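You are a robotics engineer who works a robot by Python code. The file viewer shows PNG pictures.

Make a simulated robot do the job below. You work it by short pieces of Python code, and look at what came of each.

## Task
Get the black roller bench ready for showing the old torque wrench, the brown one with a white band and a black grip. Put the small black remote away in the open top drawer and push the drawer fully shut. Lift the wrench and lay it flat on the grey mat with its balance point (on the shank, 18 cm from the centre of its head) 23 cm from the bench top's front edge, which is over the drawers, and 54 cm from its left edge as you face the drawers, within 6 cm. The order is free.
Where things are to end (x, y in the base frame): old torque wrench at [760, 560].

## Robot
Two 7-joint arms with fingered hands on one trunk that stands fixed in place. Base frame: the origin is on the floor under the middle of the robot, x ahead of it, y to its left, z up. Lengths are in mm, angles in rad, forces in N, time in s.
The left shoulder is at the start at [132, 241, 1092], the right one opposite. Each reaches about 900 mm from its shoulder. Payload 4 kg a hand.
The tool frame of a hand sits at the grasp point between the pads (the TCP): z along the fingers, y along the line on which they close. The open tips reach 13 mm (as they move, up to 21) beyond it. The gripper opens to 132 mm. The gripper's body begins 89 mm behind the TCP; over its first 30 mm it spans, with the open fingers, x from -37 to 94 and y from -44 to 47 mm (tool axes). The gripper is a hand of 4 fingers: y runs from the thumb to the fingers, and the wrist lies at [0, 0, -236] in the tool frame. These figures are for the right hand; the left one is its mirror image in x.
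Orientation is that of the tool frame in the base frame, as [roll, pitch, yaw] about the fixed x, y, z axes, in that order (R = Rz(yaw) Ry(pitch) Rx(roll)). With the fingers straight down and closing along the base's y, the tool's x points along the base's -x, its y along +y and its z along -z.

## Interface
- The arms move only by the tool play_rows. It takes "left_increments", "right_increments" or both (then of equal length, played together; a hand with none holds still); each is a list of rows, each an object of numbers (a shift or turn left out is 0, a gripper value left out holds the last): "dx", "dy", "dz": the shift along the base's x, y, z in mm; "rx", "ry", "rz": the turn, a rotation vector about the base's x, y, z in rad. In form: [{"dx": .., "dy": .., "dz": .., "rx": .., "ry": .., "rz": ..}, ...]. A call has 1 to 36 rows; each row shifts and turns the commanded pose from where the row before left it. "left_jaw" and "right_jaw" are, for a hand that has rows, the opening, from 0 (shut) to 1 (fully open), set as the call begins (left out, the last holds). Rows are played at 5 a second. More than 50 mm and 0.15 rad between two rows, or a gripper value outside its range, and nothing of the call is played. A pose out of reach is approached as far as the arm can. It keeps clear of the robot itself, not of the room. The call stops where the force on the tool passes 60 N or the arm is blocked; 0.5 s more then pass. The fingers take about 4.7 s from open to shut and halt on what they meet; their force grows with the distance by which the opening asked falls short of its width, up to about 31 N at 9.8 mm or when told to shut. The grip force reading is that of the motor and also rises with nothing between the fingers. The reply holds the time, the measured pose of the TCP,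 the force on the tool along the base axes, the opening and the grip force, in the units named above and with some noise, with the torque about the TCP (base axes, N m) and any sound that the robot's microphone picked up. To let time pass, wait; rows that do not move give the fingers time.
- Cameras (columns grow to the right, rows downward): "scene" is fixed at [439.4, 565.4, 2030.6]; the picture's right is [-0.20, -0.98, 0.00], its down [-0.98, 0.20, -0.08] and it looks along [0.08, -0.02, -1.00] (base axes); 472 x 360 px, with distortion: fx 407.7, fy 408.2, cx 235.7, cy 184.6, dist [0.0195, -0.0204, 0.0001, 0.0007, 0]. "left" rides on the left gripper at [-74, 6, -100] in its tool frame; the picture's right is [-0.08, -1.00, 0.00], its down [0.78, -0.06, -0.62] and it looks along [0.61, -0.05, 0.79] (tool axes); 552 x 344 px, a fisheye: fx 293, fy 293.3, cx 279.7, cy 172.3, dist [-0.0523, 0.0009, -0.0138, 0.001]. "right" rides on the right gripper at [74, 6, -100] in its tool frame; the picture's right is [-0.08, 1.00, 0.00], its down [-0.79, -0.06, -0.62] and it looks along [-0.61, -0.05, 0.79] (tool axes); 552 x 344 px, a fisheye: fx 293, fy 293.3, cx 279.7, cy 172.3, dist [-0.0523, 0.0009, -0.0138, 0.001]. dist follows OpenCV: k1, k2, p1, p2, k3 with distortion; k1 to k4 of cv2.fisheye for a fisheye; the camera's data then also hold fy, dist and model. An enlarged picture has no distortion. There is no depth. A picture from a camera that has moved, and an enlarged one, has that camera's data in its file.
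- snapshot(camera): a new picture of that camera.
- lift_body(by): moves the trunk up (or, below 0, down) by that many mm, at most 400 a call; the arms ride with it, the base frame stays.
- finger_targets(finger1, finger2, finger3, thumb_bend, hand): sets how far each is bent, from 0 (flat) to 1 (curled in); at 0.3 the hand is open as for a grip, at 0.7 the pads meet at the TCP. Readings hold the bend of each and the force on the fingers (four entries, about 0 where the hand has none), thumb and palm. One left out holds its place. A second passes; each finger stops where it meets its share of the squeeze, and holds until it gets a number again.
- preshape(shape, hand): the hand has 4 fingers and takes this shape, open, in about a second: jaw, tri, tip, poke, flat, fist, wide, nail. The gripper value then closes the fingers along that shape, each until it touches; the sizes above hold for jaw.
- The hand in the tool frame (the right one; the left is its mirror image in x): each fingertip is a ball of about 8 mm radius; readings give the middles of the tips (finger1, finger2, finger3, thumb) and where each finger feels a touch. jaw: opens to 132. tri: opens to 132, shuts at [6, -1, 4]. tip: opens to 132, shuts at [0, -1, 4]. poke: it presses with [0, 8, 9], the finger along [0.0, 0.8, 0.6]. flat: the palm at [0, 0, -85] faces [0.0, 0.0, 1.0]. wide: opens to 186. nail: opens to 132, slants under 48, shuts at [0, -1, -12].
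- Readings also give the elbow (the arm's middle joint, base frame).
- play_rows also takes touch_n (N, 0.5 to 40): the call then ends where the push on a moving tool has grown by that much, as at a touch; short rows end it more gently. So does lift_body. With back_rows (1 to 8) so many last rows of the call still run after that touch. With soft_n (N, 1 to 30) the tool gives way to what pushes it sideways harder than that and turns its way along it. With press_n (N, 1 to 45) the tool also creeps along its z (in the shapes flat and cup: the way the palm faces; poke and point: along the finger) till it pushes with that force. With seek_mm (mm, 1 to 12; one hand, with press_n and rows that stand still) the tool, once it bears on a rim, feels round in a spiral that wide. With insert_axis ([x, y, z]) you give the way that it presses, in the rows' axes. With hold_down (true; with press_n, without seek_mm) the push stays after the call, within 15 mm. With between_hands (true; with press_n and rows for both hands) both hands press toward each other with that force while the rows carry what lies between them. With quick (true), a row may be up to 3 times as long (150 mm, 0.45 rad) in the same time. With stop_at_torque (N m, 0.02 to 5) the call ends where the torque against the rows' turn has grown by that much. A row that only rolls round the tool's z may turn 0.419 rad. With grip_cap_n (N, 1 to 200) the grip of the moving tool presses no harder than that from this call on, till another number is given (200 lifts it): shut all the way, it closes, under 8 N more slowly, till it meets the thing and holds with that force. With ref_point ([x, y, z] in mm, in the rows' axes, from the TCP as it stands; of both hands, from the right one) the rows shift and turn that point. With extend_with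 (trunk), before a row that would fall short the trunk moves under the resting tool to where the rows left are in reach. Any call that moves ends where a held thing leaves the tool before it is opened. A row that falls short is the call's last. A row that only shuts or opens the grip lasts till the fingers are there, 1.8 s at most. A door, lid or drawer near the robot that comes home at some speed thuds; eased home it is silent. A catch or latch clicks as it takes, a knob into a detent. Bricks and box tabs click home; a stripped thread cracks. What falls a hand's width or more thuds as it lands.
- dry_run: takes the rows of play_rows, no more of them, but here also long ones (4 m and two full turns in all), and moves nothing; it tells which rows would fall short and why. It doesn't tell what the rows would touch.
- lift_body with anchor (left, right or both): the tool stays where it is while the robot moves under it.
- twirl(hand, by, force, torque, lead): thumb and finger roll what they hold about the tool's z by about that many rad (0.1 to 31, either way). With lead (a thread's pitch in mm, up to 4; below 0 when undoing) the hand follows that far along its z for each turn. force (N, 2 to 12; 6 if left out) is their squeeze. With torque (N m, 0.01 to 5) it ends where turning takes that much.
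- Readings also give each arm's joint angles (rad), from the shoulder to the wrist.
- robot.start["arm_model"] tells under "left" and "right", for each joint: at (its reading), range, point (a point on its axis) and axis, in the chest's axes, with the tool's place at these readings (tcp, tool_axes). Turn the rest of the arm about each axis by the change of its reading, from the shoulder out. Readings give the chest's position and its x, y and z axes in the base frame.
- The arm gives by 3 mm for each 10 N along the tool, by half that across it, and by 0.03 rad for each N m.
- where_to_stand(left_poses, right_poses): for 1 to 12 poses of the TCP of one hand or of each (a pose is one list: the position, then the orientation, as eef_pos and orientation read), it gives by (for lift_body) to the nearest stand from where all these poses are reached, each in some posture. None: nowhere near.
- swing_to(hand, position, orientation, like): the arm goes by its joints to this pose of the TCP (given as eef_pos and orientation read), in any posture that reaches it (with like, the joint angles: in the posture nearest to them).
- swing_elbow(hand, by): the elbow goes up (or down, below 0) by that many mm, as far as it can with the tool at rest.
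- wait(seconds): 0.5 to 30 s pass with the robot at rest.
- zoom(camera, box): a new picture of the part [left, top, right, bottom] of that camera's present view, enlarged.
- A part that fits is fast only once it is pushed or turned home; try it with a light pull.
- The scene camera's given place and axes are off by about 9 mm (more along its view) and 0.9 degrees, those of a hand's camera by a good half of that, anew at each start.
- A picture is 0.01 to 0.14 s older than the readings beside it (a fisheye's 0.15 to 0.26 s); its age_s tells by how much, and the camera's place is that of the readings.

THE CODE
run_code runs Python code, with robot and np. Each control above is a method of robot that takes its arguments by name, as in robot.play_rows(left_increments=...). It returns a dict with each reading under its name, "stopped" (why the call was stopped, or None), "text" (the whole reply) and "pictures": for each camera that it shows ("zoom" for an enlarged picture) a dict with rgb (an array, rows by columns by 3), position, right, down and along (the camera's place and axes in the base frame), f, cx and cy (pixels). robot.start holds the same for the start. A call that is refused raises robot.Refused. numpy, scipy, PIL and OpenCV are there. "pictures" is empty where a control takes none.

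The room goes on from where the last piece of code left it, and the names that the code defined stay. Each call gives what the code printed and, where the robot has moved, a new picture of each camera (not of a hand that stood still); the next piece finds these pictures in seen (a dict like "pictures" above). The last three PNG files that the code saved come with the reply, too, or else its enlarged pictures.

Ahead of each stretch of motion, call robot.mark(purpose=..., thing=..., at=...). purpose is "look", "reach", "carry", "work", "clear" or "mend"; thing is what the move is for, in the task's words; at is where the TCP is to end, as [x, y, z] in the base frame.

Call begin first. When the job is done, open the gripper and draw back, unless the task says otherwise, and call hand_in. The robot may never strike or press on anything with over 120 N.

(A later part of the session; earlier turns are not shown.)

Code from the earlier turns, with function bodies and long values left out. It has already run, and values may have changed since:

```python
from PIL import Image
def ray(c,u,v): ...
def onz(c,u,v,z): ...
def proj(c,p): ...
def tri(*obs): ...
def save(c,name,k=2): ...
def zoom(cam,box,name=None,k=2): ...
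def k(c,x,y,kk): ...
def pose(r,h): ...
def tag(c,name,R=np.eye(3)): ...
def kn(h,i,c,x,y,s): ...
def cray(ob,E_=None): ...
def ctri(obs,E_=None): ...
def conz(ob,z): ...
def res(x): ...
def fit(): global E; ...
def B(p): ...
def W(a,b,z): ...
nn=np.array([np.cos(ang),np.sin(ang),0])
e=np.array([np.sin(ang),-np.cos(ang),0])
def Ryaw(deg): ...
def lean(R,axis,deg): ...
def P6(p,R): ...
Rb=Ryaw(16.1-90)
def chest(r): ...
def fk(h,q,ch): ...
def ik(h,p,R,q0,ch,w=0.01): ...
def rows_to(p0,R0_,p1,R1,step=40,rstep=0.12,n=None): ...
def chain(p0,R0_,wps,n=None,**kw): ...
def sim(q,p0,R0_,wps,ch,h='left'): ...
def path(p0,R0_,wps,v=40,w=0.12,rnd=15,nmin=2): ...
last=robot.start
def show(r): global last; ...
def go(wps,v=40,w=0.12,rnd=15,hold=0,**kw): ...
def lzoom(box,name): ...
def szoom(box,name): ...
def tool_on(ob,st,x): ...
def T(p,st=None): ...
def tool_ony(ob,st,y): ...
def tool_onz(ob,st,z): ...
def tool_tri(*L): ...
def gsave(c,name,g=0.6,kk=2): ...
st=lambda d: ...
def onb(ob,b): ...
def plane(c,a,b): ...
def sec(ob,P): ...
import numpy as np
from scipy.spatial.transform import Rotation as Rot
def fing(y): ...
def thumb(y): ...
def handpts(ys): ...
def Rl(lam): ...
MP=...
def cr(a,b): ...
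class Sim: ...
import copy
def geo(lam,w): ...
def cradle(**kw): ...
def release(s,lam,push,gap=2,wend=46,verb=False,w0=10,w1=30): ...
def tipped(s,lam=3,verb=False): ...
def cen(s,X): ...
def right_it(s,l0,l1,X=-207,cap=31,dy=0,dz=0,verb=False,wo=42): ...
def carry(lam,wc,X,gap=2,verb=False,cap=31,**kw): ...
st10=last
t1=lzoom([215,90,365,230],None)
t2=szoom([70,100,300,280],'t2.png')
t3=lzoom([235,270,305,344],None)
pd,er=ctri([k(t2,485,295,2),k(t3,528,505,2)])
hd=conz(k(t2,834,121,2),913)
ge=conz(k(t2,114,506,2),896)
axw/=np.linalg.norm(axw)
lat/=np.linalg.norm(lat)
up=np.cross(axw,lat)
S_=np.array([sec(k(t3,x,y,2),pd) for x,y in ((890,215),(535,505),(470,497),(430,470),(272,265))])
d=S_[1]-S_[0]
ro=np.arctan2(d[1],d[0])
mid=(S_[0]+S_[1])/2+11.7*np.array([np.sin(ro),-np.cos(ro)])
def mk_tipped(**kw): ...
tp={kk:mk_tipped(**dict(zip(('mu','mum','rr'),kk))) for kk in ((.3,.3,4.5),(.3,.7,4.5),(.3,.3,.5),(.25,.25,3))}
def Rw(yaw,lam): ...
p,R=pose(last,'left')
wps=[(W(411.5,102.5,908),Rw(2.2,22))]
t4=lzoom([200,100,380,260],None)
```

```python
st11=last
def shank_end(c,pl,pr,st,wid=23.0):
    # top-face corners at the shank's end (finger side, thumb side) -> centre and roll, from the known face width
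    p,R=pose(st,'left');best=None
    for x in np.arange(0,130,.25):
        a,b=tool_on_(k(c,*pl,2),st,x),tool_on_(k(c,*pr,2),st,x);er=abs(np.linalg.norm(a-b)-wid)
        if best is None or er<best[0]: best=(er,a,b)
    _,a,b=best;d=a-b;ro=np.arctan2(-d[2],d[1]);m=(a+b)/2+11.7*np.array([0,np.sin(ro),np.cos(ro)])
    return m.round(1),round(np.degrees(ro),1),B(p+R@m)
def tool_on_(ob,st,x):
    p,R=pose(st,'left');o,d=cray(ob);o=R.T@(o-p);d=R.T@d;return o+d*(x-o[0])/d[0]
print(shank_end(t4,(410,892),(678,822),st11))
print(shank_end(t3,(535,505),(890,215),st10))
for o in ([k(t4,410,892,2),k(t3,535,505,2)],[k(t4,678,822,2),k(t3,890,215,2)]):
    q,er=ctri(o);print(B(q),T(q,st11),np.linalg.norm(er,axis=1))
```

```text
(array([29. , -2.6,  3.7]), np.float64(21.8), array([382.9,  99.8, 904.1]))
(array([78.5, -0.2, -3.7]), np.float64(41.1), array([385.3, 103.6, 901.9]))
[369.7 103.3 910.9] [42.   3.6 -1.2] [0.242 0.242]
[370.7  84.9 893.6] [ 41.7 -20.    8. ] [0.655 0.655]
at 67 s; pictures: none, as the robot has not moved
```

```python
d=-1.6*nn
r=robot.play_rows(left_increments=[{'dx':float(d[0]),'dy':float(d[1]),'dz':-0.7}]+[{'dz':0}]*3,left_jaw=0.12);show(r)
t5=lzoom([200,100,380,260],None);gsave(t5,'t5.png',0.7);st12=last
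```

```text
stop None t 68.6 B [411.9 100.8 907.5]
  left_eef_pos [598.2, 643.6, 907.5]
  left_orientation [2.759, 0.001, 1.889]
  left_contact_force [-1.2, 0.0, -0.1]
  left_moment [0.0, -0.08, 0.0]
  left_width 28.0
  left_grasp_force 31.4
  left_finger forces [8.8, 8.8, 7.2, 0.1, 27.5, 0.0]
  left_fingertips [[-22.5, 21.6, 4.8], [0.2, 20.7, 4.4], [23.5, 21.3, 4.0], [0.0, -20.8, 3.1]]
  left_joint angles [2.724, 0.079, -1.503, 1.588, 1.449, -1.374, -1.36]
  left_elbow [504.1, 298.7, 1147.1]
  right_eef_pos [518.5, 34.6, 1010.1]
  chest position [188.1, -1.6, 997.8]
  + left_mean force [-0.44, -0.34, 0.44]
  + left_touch [[-22.6, 16.6, 5.9], [0.5, 15.8, 6.9], [22.7, 15.0, 6.2], [-0.4, -15.2, 3.7]]
  + right_mean force [0.09, 0.21, -0.19]
  + left joints allow a turn about the tool's z of [1.571, -4.363]
at 69 s; pictures: scene, left, t5.png
```

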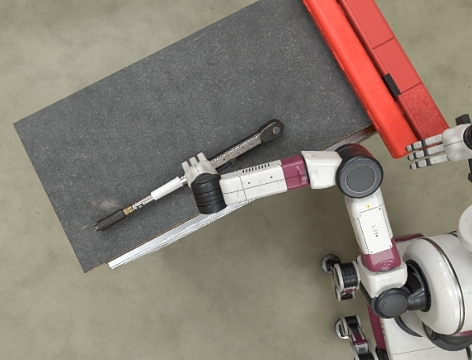

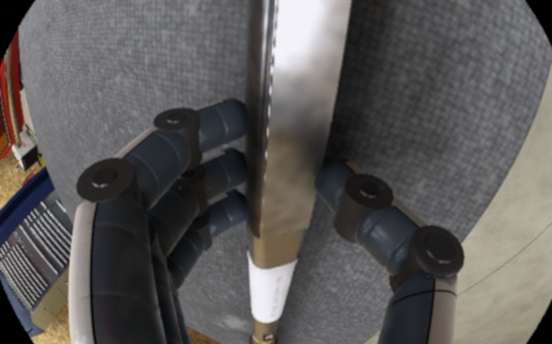

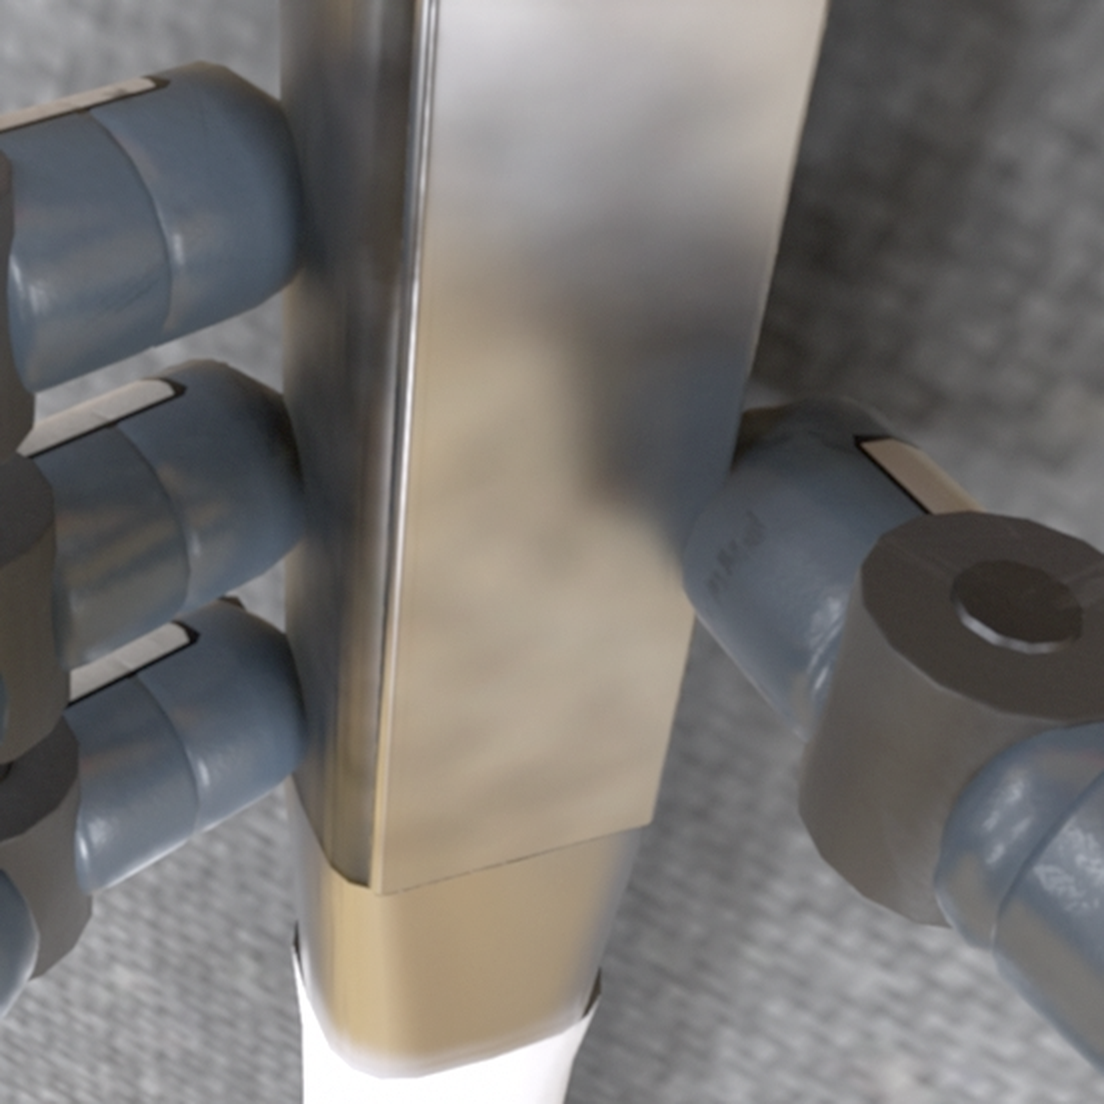

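```python
def right2(s,z0,tr,rise,l1,X=-240,l0=22,verb=False):
    s=copy.deepcopy(s);c=cen(s,X);y=c[1]-z0*np.tan(np.radians(l0));z=c[2]+z0
    s.run([X,y,z,l0,42],.8);s.run([X,y,z,l0,12],.8)
    for f in (.25,.5,.75,1):
        s.run([X,y+tr*f,z+rise*min(1,1.3*f),l0+(l1-l0)*f,12],.3)
        if verb: print(s.rep())
    r1=s.roll();fz=s.F[2];cz=cen(s,X)[2]-s.h[2];h=s.h.copy();h[4]=46;s.run(h,1.1);s.run(h,.6)
    return round(r1),round(s.roll()),round(fz),round(cz)
for z0 in (6,8,10):
    for tr,rise in ((20,4),(20,1),(20,-2),(26,1)):
        print(z0,tr,rise,[right2(s,z0,tr,rise,2) for s in tp.values()])
```

```text
6 20 4 [(5, 0, -1, -8), (5, 0, -1, -8), (1, 0, 8, -8), (1, 0, 7, -8)]
6 20 1 [(3, 0, 1, -5), (3, 0, 1, -5), (3, 0, 1, -5), (2, 0, 0, -5)]
6 20 -2 [(0, 0, -8, -2), (0, 0, -8, -2), (-1, 0, -14, -2), (-1, 0, -10, -2)]
6 26 1 [(0, 0, 5, -5), (-4, 0, -5, -5), (0, 0, 6, -5), (-1, 0, 6, -5)]
8 20 4 [(7, 0, -5, -10), (7, 0, -5, -10), (5, 0, 2, -10), (6, 0, 0, -10)]
8 20 1 [(4, 0, 0, -7), (4, 0, 0, -7), (4, 0, 0, -7), (3, 0, 0, -7)]
8 20 -2 [(0, 0, -14, -4), (0, 0, -14, -4), (0, 0, -14, -4), (-1, 0, -12, -4)]
8 26 1 [(0, 0, 4, -7), (-3, 0, -4, -7), (0, 0, 5, -7), (-1, 0, 4, -7)]
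10 20 4 [(14, 0, -12, -12), (9, 0, -12, -12), (34, 44, -40, -13), (39, 44, -35, -14)]
10 20 1 [(8, 0, -5, -9), (7, 0, -5, -9), (5, 0, 0, -9), (8, 0, -1, -9)]
10 20 -2 [(2, 0, -8, -6), (1, 0, -9, -6), (1, 0, -13, -6), (4, 0, -5, -6)]
10 26 1 [(1, 0, 2, -9), (-2, 0, -4, -9), (0, 0, 2, -9), (2, 0, -1, -9)]
at 69 s; pictures: none, as the robot has not moved
```

```python
r=go([(W(411.2,123.8,908),Rw(2.8,2))],v=6,w=0.045,hold=3)
t6=lzoom([200,100,380,260],None);gsave(t6,'t6.png',0.7);st13=last
```

```text
stop None t 71.3 B [409.5 119.5 913.5]
  left_eef_pos [615.5, 651.1, 913.5]
  left_orientation [3.122, -0.001, 1.902]
  left_contact_force [-7.5, 0.0, 8.0]
  left_moment [-0.07, 0.27, 0.06]
  left_width 28.9
  left_grasp_force 31.4
  left_finger forces [7.9, 8.6, 7.2, 0.0, 34.1, 0.1]
  left_fingertips [[-23.1, 21.0, 4.5], [0.2, 20.7, 4.4], [23.3, 19.8, 4.1], [0.6, -19.1, 1.1]]
  left_joint angles [2.634, 0.239, -1.529, 1.065, 1.175, -1.632, -0.977]
  left_elbow [504.9, 351.5, 1114.0]
  right_eef_pos [518.1, 34.4, 1010.8]
  chest position [187.8, 0.0, 997.6]
  + left_mean force [-7.82, 0.16, 8.28]
  + left_touch [[-23.3, 15.2, 4.7], [0.2, 14.5, 5.3], [23.1, 15.4, 3.7], [-0.3, -13.8, 2.9]]
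  + right_mean force [-0.18, -0.04, 0.05]
  + left joints allow a turn about the tool's z of [2.094, -4.014]
at 71 s; pictures: scene, left, t6.png
```

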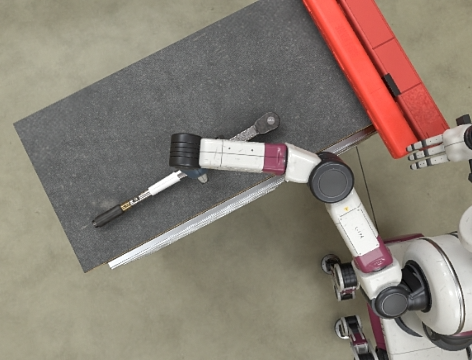

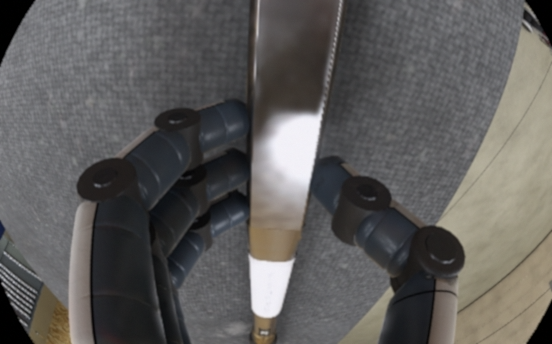

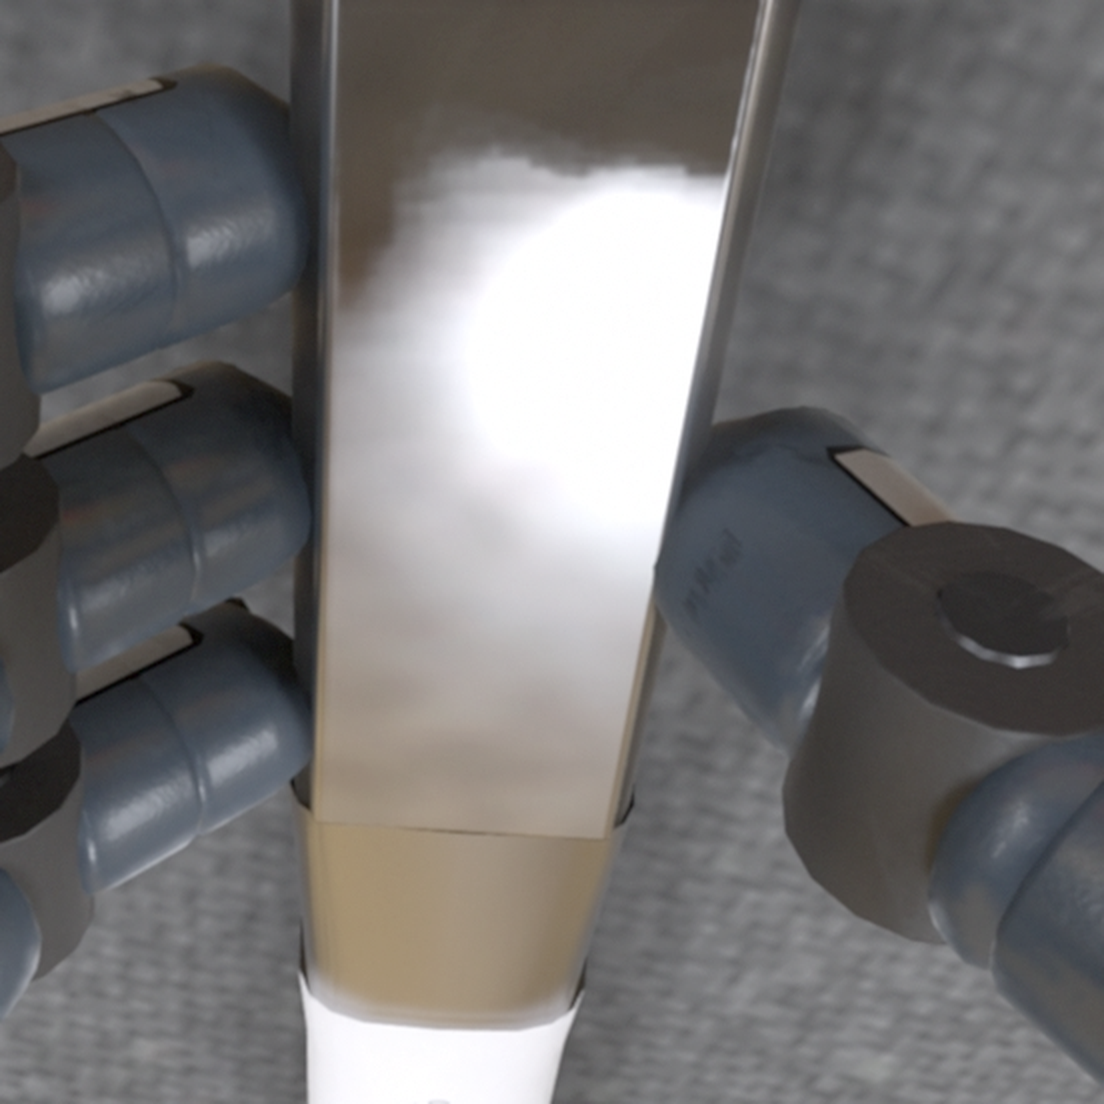

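```python
print(shank_end(t5,(381,892),(651,822),st12))
print(shank_end(t6,(322,821),(604,838),st13))
t7=szoom([70,90,300,270],'t7.png')
t8=tag(zoom('right',[490,140,552,240]),'right',pose(last,'right')[1]);gsave(t8,'t8.png',0.7)
```

```text
(array([27.8, -1.4,  2.7]), np.float64(21.7), array([384.2,  99.5, 904.4]))
(array([29.8, -0.1, 10. ]), np.float64(-0.1), array([379.8, 118.1, 903.5]))
at 71 s; pictures: t7.png, t8.png
```

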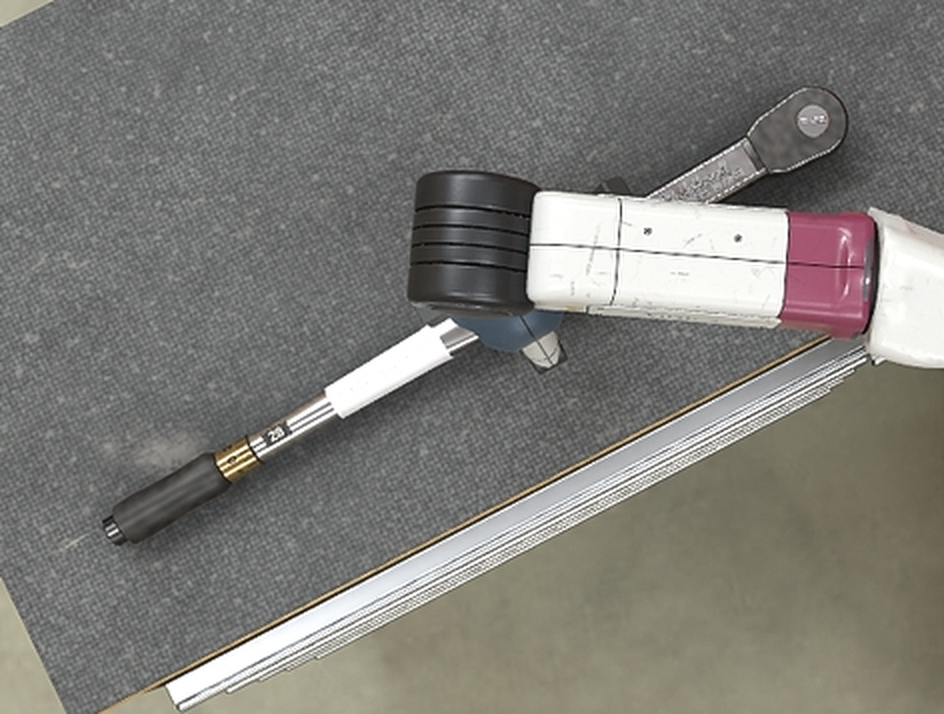

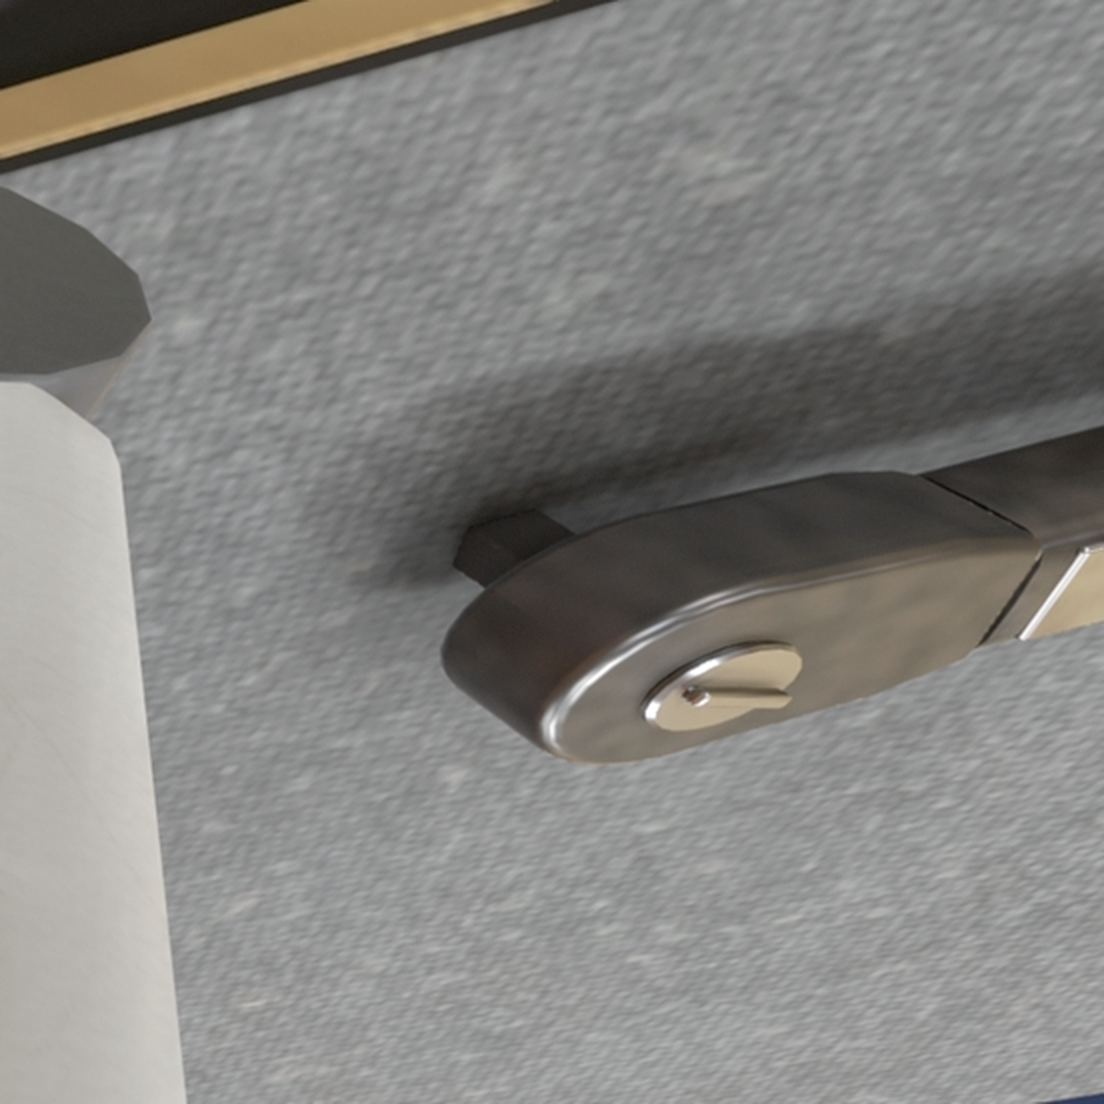

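```python
d=-3.5*nn-1.0*e
r=robot.play_rows(left_increments=[{'dx':float(d[0]),'dy':float(d[1]),'dz':4.0}]+[{'dz':0}]*3,left_jaw=0.34);show(r)
t9=lzoom([200,100,380,260],None);gsave(t9,'t9.png',0.7);st14=last
t10=szoom([70,90,300,270],'t10.png')
MP[:4,2]=-30.5
for lam in (4,8):
  for gap in (1.5,4,6.5,12):
    for wc in (19,16,13,10):
        print(lam,gap,wc,[carry(lam,wc,X,gap=gap,rr=4.5) for X in (-199,-202,-207,-212,-215)])
```

```text
stop None t 72.6 B [409.1 119.9 913.3]
  left_eef_pos [615.7, 651.6, 913.3]
  left_orientation [3.108, 0.004, 1.9]
  left_contact_force [0.5, 0.0, 0.2]
  left_moment [-0.01, 0.03, 0.02]
  left_width 44.0
  left_grasp_force 0.0
  left_finger forces [0.0, 0.0, 0.1, 0.0, 0.0, 0.0]
  left_fingertips [[-23.1, 29.3, 5.2], [0.5, 29.8, 6.1], [22.9, 30.5, 6.0], [-0.5, -31.8, 3.1]]
  left_joint angles [2.641, 0.232, -1.527, 1.084, 1.178, -1.621, -0.99]
  left_elbow [501.9, 349.2, 1118.6]
  right_eef_pos [518.7, 34.3, 1010.2]
  chest position [188.3, 0.2, 997.3]
  + left_mean force [-0.55, -0.1, 0.69]
  + right_mean force [0.11, 0.18, 0.3]
  + left joints allow a turn about the tool's z of [2.094, -4.014]
4 1.5 19 [(22, 0, 43), (22, 20, 32), (22, 29, 26), (22, 45, 17), (22, 70, 0)]
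4 1.5 16 [(1, 0, 53), (2, 30, 37), (2, 35, 33), (1, 56, 20), (1, 86, 0)]
4 1.5 13 [(3, 0, 56), (1, 28, 39), (0, 36, 34), (3, 57, 21), (6, 90, 1)]
4 1.5 10 [(6, 0, 57), (6, 0, 58), (1, 36, 34), (9, 94, 1), (9, 93, 1)]
4 4 19 [(19, 0, 46), (19, 0, 46), (20, 29, 29), (-14, 76, 1), (-13, 75, 1)]
4 4 16 [(3, 0, 55), (2, 27, 39), (1, 35, 34), (2, 48, 26), (6, 90, 1)]
4 4 13 [(6, 0, 57), (6, 0, 57), (2, 35, 35), (10, 94, 1), (10, 92, 1)]
4 4 10 [(30, 0, 58), (30, 1, 58), (18, 41, 37), (30, 78, 11), (31, 97, -1)]
4 6.5 19 [(-10, 0, 49), (-11, 0, 49), (2, 34, 34), (-13, 76, 1), (-13, 76, 1)]
4 6.5 16 [(1, 0, 54), (1, 24, 40), (1, 34, 34), (1, 38, 32), (1, 86, 0)]
4 6.5 13 [(7, 0, 56), (4, 12, 49), (1, 34, 35), (1, 38, 32), (4, 57, 20)]
4 6.5 10 [(29, 0, 60), (29, 0, 61), (1, 33, 35), (1, 37, 32), (8, 76, 9)]
4 12 19 [(0, 0, -1), (0, 0, -1), (0, 0, -1), (0, 0, -1), (0, 0, -1)]
4 12 16 [(0, 0, -1), (0, 0, -1), (0, 0, -1), (0, 0, -1), (0, 0, -1)]
4 12 13 [(0, 0, 51), (0, 0, 51), (0, 34, 34), (-1, 80, 0), (0, 79, 0)]
4 12 10 [(0, 0, 51), (-1, 0, 51), (0, 34, 34), (-1, 75, 4), (-1, 79, 0)]
8 1.5 19 [(-14, 0, 45), (-15, 0, 45), (5, 34, 33), (-16, 72, 1), (-16, 72, 1)]
8 1.5 16 [(2, 0, 54), (2, 28, 38), (2, 35, 34), (2, 49, 25), (2, 87, 0)]
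8 1.5 13 [(6, 0, 56), (5, 10, 50), (2, 35, 35), (7, 77, 10), (9, 92, 1)]
8 1.5 10 [(12, 0, 59), (12, 0, 60), (3, 35, 35), (15, 97, 1), (17, 97, 1)]
8 4 19 [(-14, 0, 47), (-14, 6, 44), (-13, 29, 31), (-14, 66, 7), (-14, 75, 1)]
8 4 16 [(1, 0, 54), (0, 0, 54), (1, 34, 35), (1, 39, 31), (-2, 85, 0)]
8 4 13 [(1, 0, 54), (1, 27, 39), (1, 34, 35), (1, 37, 32), (1, 43, 29)]
8 4 10 [(7, 0, 57), (1, 24, 41), (0, 34, 35), (0, 37, 32), (1, 42, 29)]
8 6.5 19 [(0, 0, -1), (0, 0, -1), (0, 0, -1), (0, 0, -1), (0, 0, -1)]
8 6.5 16 [(-4, 0, 52), (-4, 0, 52), (-1, 33, 34), (-5, 77, 4), (-6, 82, 1)]
8 6.5 13 [(-3, 0, 52), (-2, 14, 45), (0, 34, 34), (-2, 54, 21), (-4, 75, 6)]
8 6.5 10 [(-3, 0, 52), (-2, 17, 43), (0, 34, 34), (-2, 52, 21), (-4, 74, 6)]
8 12 19 [(0, 0, -1), (0, 0, -1), (0, 0, -1), (0, 0, -1), (0, 0, -1)]
8 12 16 [(0, 0, -1), (0, 0, -1), (0, 0, -1), (0, 0, -1), (0, 0, -1)]
8 12 13 [(4, 0, 49), (4, 0, 49), (4, 32, 32), (3, 77, 0), (3, 76, 0)]
8 12 10 [(4, 0, 49), (3, 0, 49), (4, 32, 32), (3, 77, 0), (3, 75, 0)]
at 73 s; pictures: scene, left, t9.png, t10.png
```

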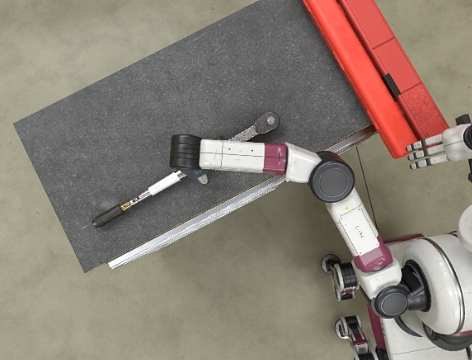

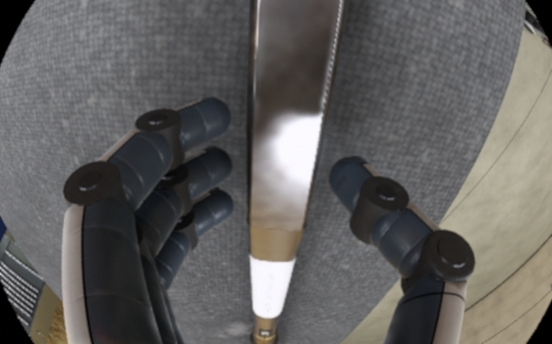

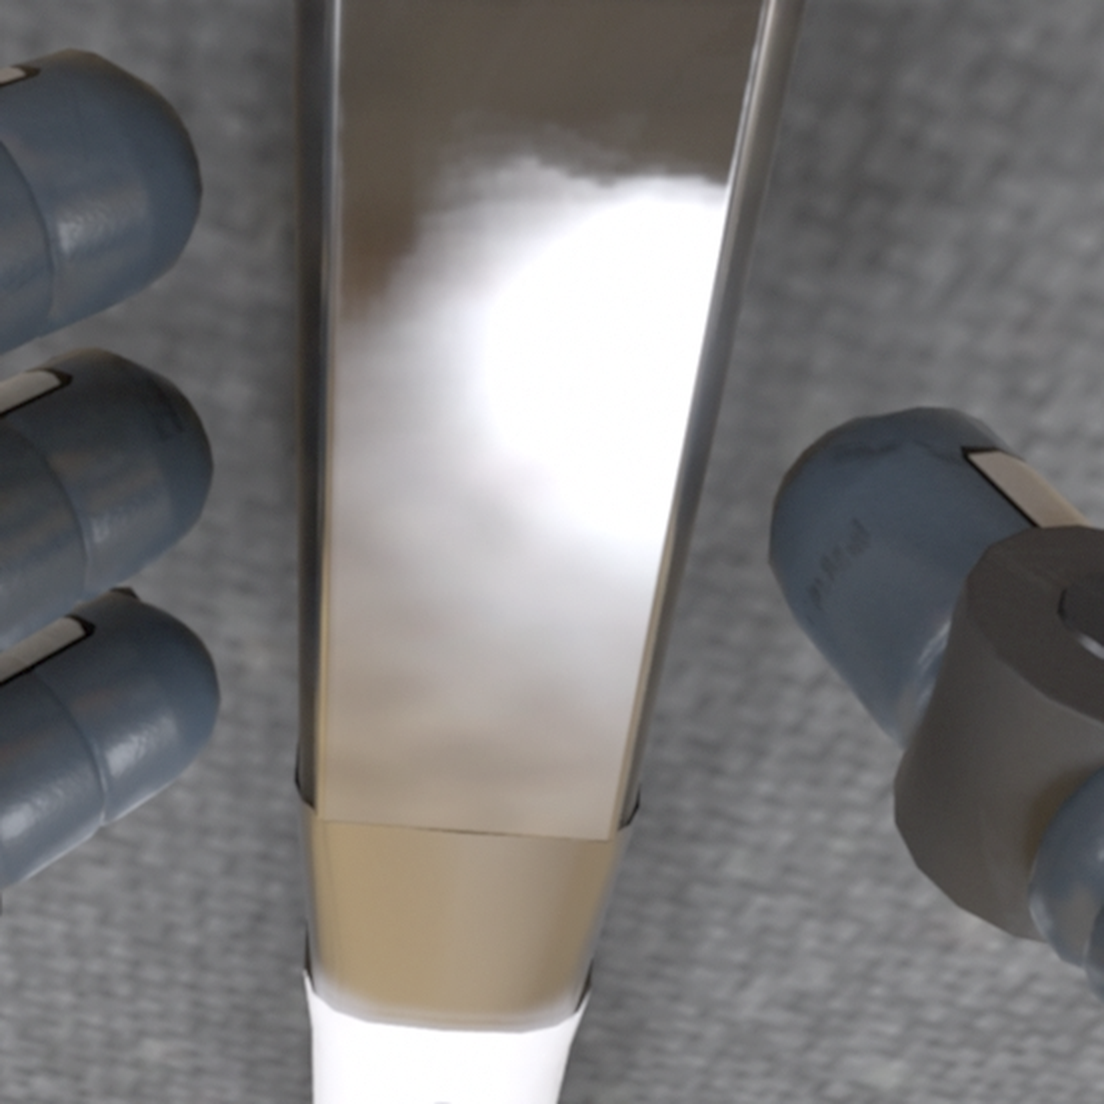

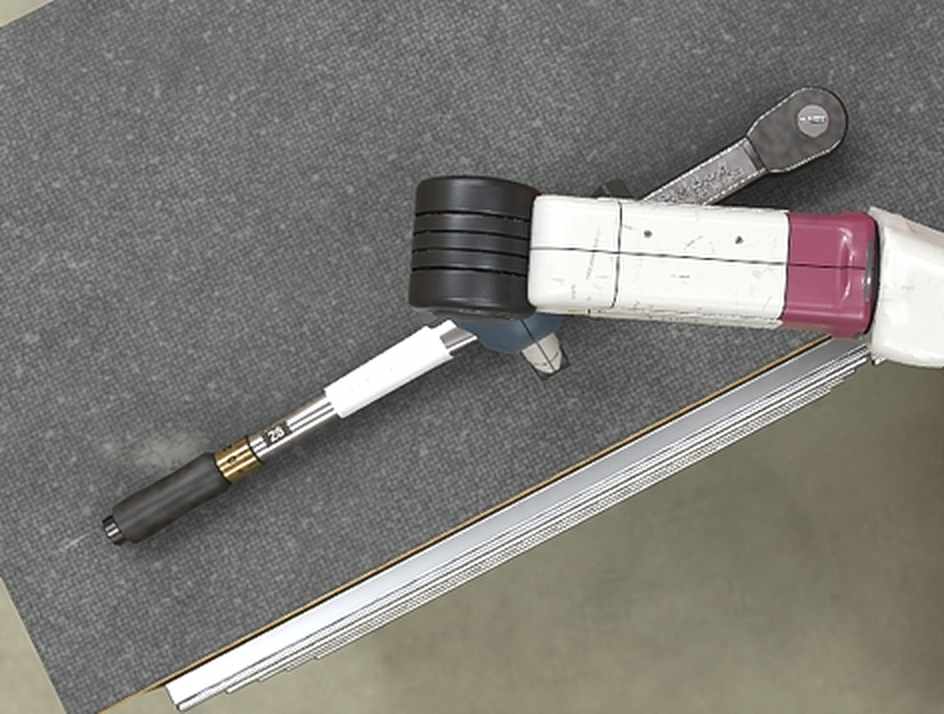

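```python
hd=B(conz(k(t10,812,121,2),923.3));s28=B(conz(k(t10,276,435,2),907));se=shank_end(t9,(327,821),(609,838),st14)
yw=np.degrees(np.arctan2(hd[1]-s28[1],hd[0]-s28[0]));print(hd,s28,se,yw)
ag=hd[0]+0.3-209*np.cos(np.radians(yw));bg=se[2][1]+(ag-se[2][0])*np.tan(np.radians(yw));print(ag,bg)
assert 436<ag<448 and 118<bg<126
robot.mark(purpose='mend',thing='old torque wrench',at=[float(x) for x in W(ag,bg,899.5).round()])
RG=Rw(yw,6)
r=go([(W(ag,bg+1.2,899.5),RG)],v=10,w=0.05)
t11=lzoom([200,100,380,290],None);gsave(t11,'t11.png',0.7);st15=last
```

```text
[649.1 135.6 923.3] [219.4 112.3 907. ] (array([29.8, -1.2,  9.3]), np.float64(-0.2), array([379.5, 117.6, 903.8])) 3.1037597680643207
440.7065780231002 120.91885796587906
stop None t 74.1 B [441.1 121.9 898.9]
  left_eef_pos [626.5, 621.4, 898.9]
  left_orientation [3.038, -0.001, 1.908]
  left_contact_force [-0.2, -1.1, 0.9]
  left_moment [-0.01, 0.01, 0.03]
  left_width 44.0
  left_grasp_force 0.0
  left_finger forces [0.0, 0.0, 0.0, 0.1, 0.1, 0.1]
  left_fingertips [[-23.1, 29.3, 5.2], [0.5, 29.8, 6.1], [22.9, 30.8, 5.8], [-0.5, -32.4, 4.6]]
  left_joint angles [2.628, 0.103, -1.515, 1.285, 1.25, -1.539, -1.044]
  left_elbow [516.6, 306.9, 1117.0]
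  right_eef_pos [518.8, 34.3, 1010.0]
  chest position [188.9, 0.2, 997.0]
  + left joints allow a turn about the tool's z of [2.094, -4.014]
at 74 s; pictures: scene, left, t11.png
```

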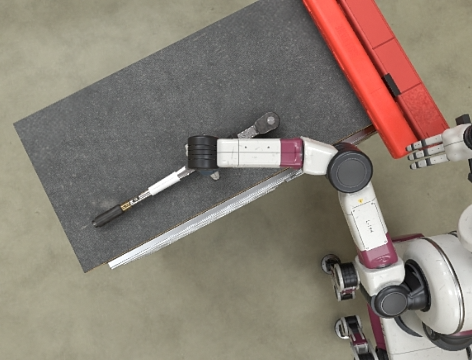

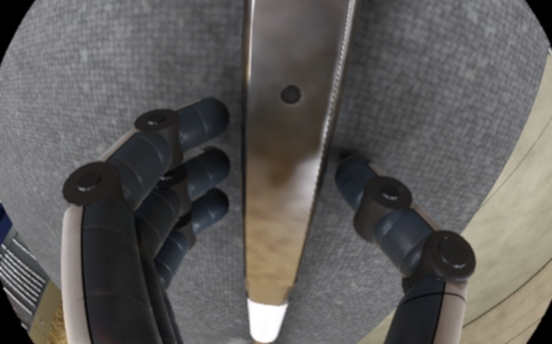

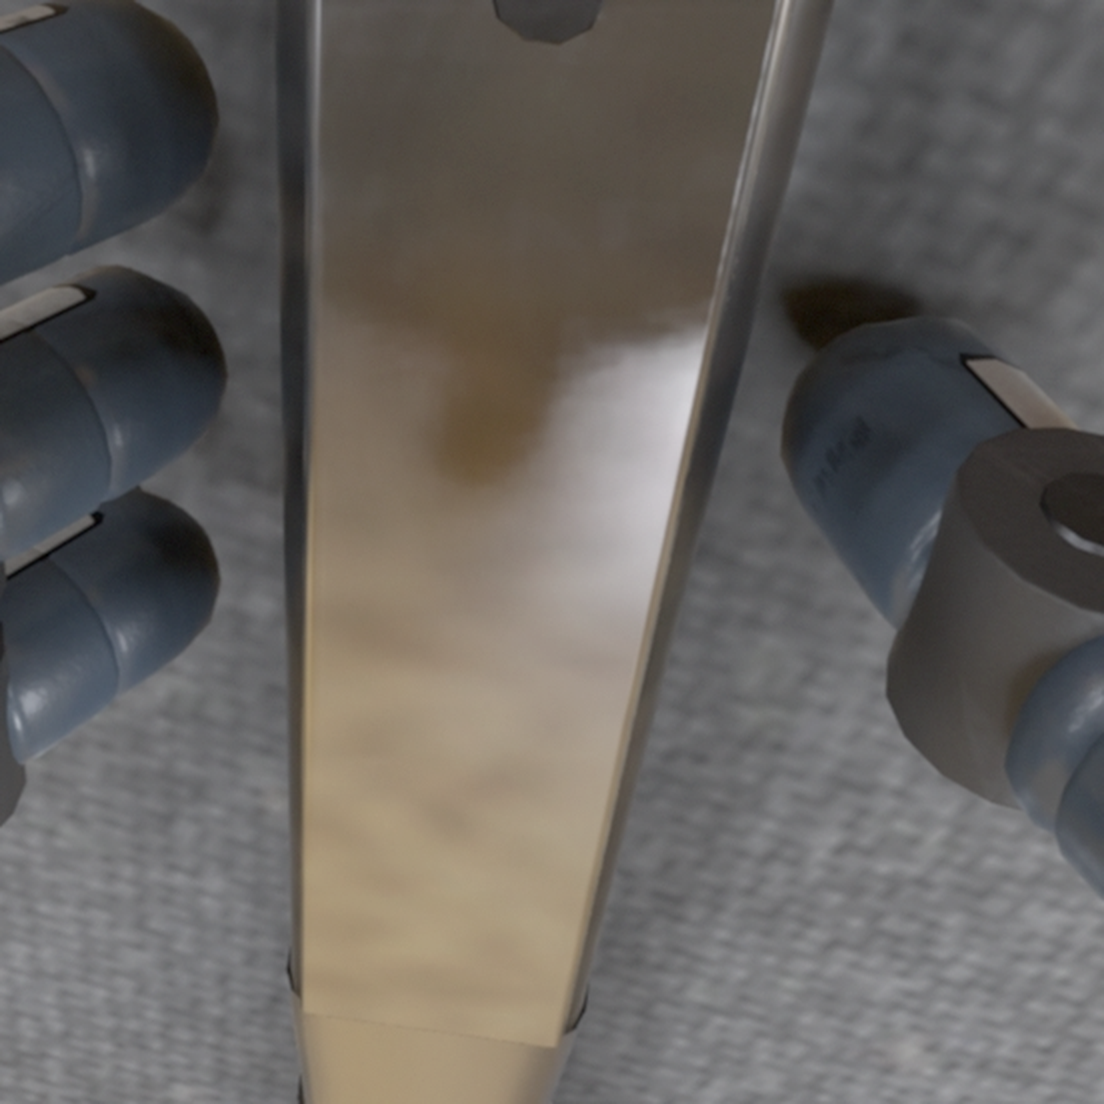

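```python
print(shank_end(t11,(311,1014),(552,1046),st15))
r=robot.play_rows(left_increments=[{'dz':0.6}]+[{'dz':0}]*3,left_jaw=0.135);show(r)
t12=lzoom([200,100,380,290],None);gsave(t12,'t12.png',0.7);st16=last
```

```text
(array([63. , -0.7, -3.2]), np.float64(-5.1), array([378.3, 117.3, 902.1]))
stop None t 75.6 B [442.3 123.4 896.3]
  left_eef_pos [628.3, 620.7, 896.3]
  left_orientation [3.042, -0.001, 1.909]
  left_contact_force [-0.8, -1.5, -0.9]
  left_moment [0.02, -0.03, 0.0]
  left_width 25.7
  left_grasp_force 26.7
  left_finger forces [6.9, 7.8, 7.3, 0.1, 23.6, 0.0]
  left_fingertips [[-23.0, 18.8, 3.7], [-0.3, 19.2, 4.3], [22.9, 18.4, 4.4], [0.0, -20.7, 2.0]]
  left_joint angles [2.627, 0.103, -1.513, 1.285, 1.251, -1.538, -1.044]
  left_elbow [516.7, 306.1, 1114.0]
  right_eef_pos [519.1, 34.6, 1010.1]
  chest position [189.4, 0.5, 996.8]
  + left_mean force [-0.46, -1.18, -0.52]
  + left_touch [[-23.6, 14.6, 0.7], [-0.2, 13.7, 1.8], [23.0, 13.9, 1.8], [0.2, -13.7, -0.6]]
  + right_mean force [-0.25, -0.31, -0.09]
  + left joints allow a turn about the tool's z of [2.094, -4.014]
at 76 s; pictures: scene, left, t12.png
```

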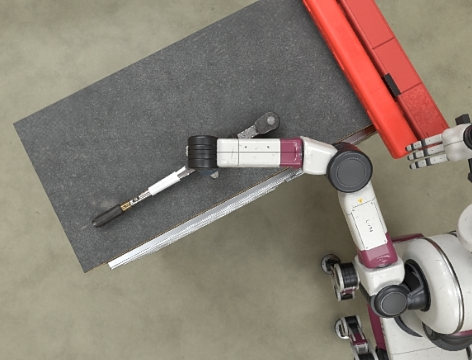

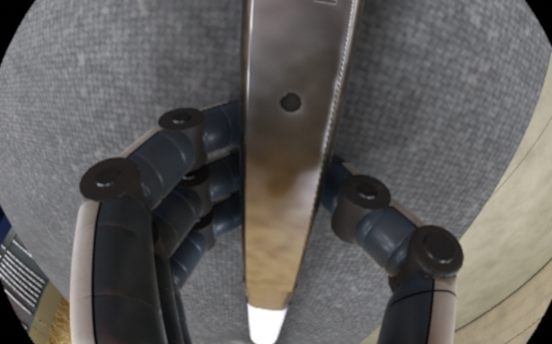

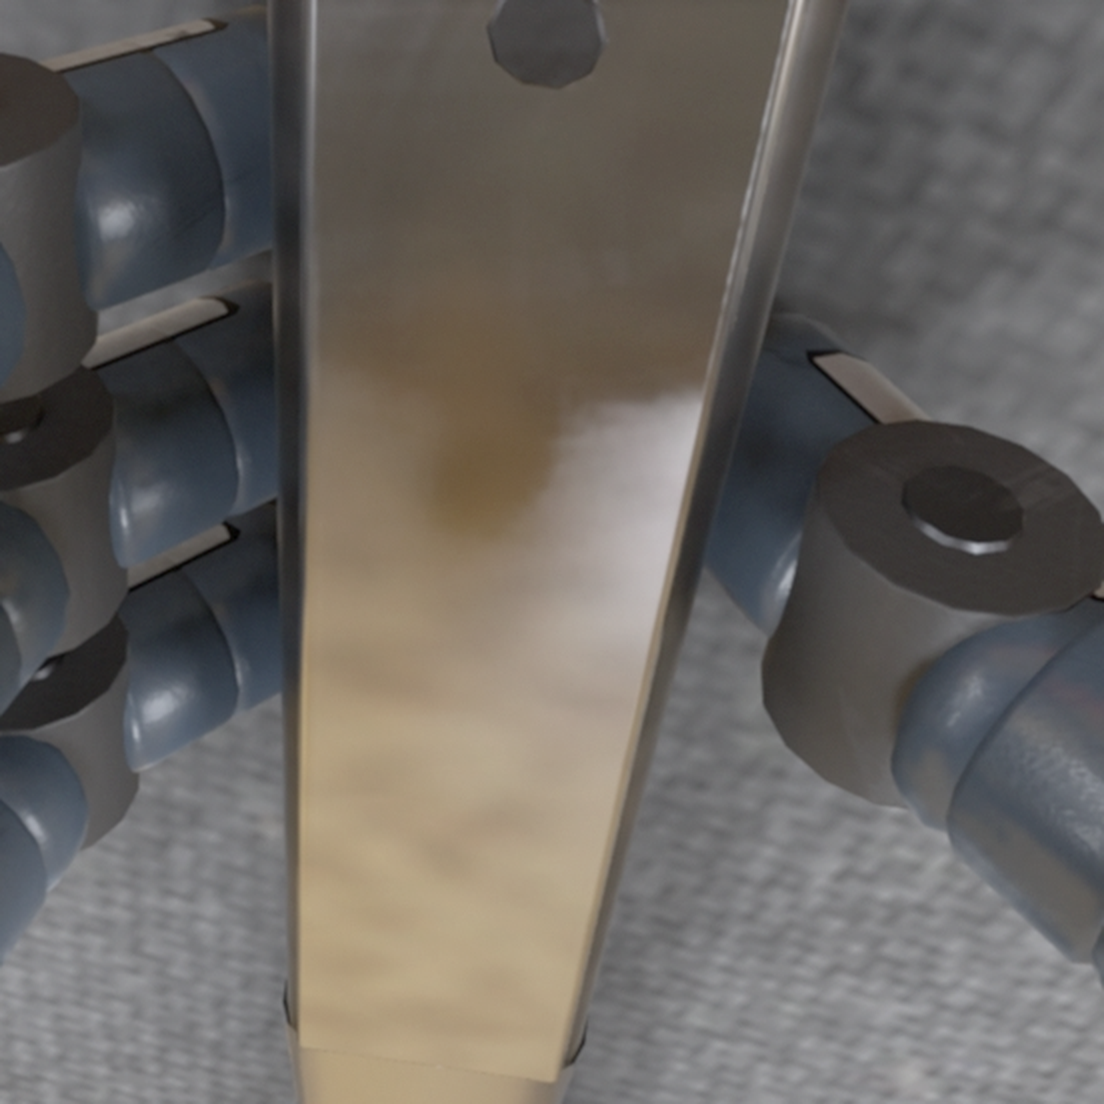

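```python
robot.mark(purpose='carry',thing='old torque wrench',at=[756,575,898])
La=tag(robot.snapshot(camera='left')['pictures']['left'],'left',pose(last,'left')[1])
r=robot.play_rows(left_increments=[{'dz':d} for d in (2,4,5,5,4,2,0,0,0)]);show(r)
Lb=tag(robot.snapshot(camera='left')['pictures']['left'],'left',pose(last,'left')[1]);st17=last
Image.fromarray(np.hstack([c['rgb'][:,150:430] for c in (La,Lb)])).resize((1400,860),Image.LANCZOS).save('cmp.png')
t13=szoom([70,90,300,270],'t13.png')
t14=tag(zoom('right',[490,140,552,240]),'right',pose(last,'right')[1]);gsave(t14,'t14.png',0.7)
```

```text
stop None t 78.3 B [441.7 121.9 922.5]
  left_eef_pos [626.7, 620.8, 922.5]
  left_orientation [3.04, 0.001, 1.909]
  left_contact_force [0.7, -0.7, -13.9]
  left_moment [-0.02, 0.0, 0.02]
  left_width 24.4
  left_grasp_force 20.7
  left_finger forces [5.4, 6.5, 6.3, 0.0, 18.9, 0.1]
  left_fingertips [[-23.2, 18.8, 5.4], [-0.3, 19.2, 4.3], [22.6, 18.6, 5.2], [0.5, -21.6, 2.0]]
  left_joint angles [2.667, 0.11, -1.532, 1.25, 1.218, -1.574, -1.023]
  left_elbow [512.7, 309.0, 1127.7]
  right_eef_pos [519.1, 36.8, 1009.1]
  chest position [190.7, 1.8, 997.3]
  + left_mean force [0.05, -0.13, -15.21]
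  + left_touch [[-22.8, 15.3, 2.4], [-0.4, 14.4, 2.3], [22.9, 13.9, 2.9], [0.4, -15.0, 1.5]]
  + right_mean force [-0.06, -0.07, -0.21]
  + left joints allow a turn about the tool's z of [2.094, -4.014]
at 78 s; pictures: scene, left, cmp.png, t13.png, t14.png
```

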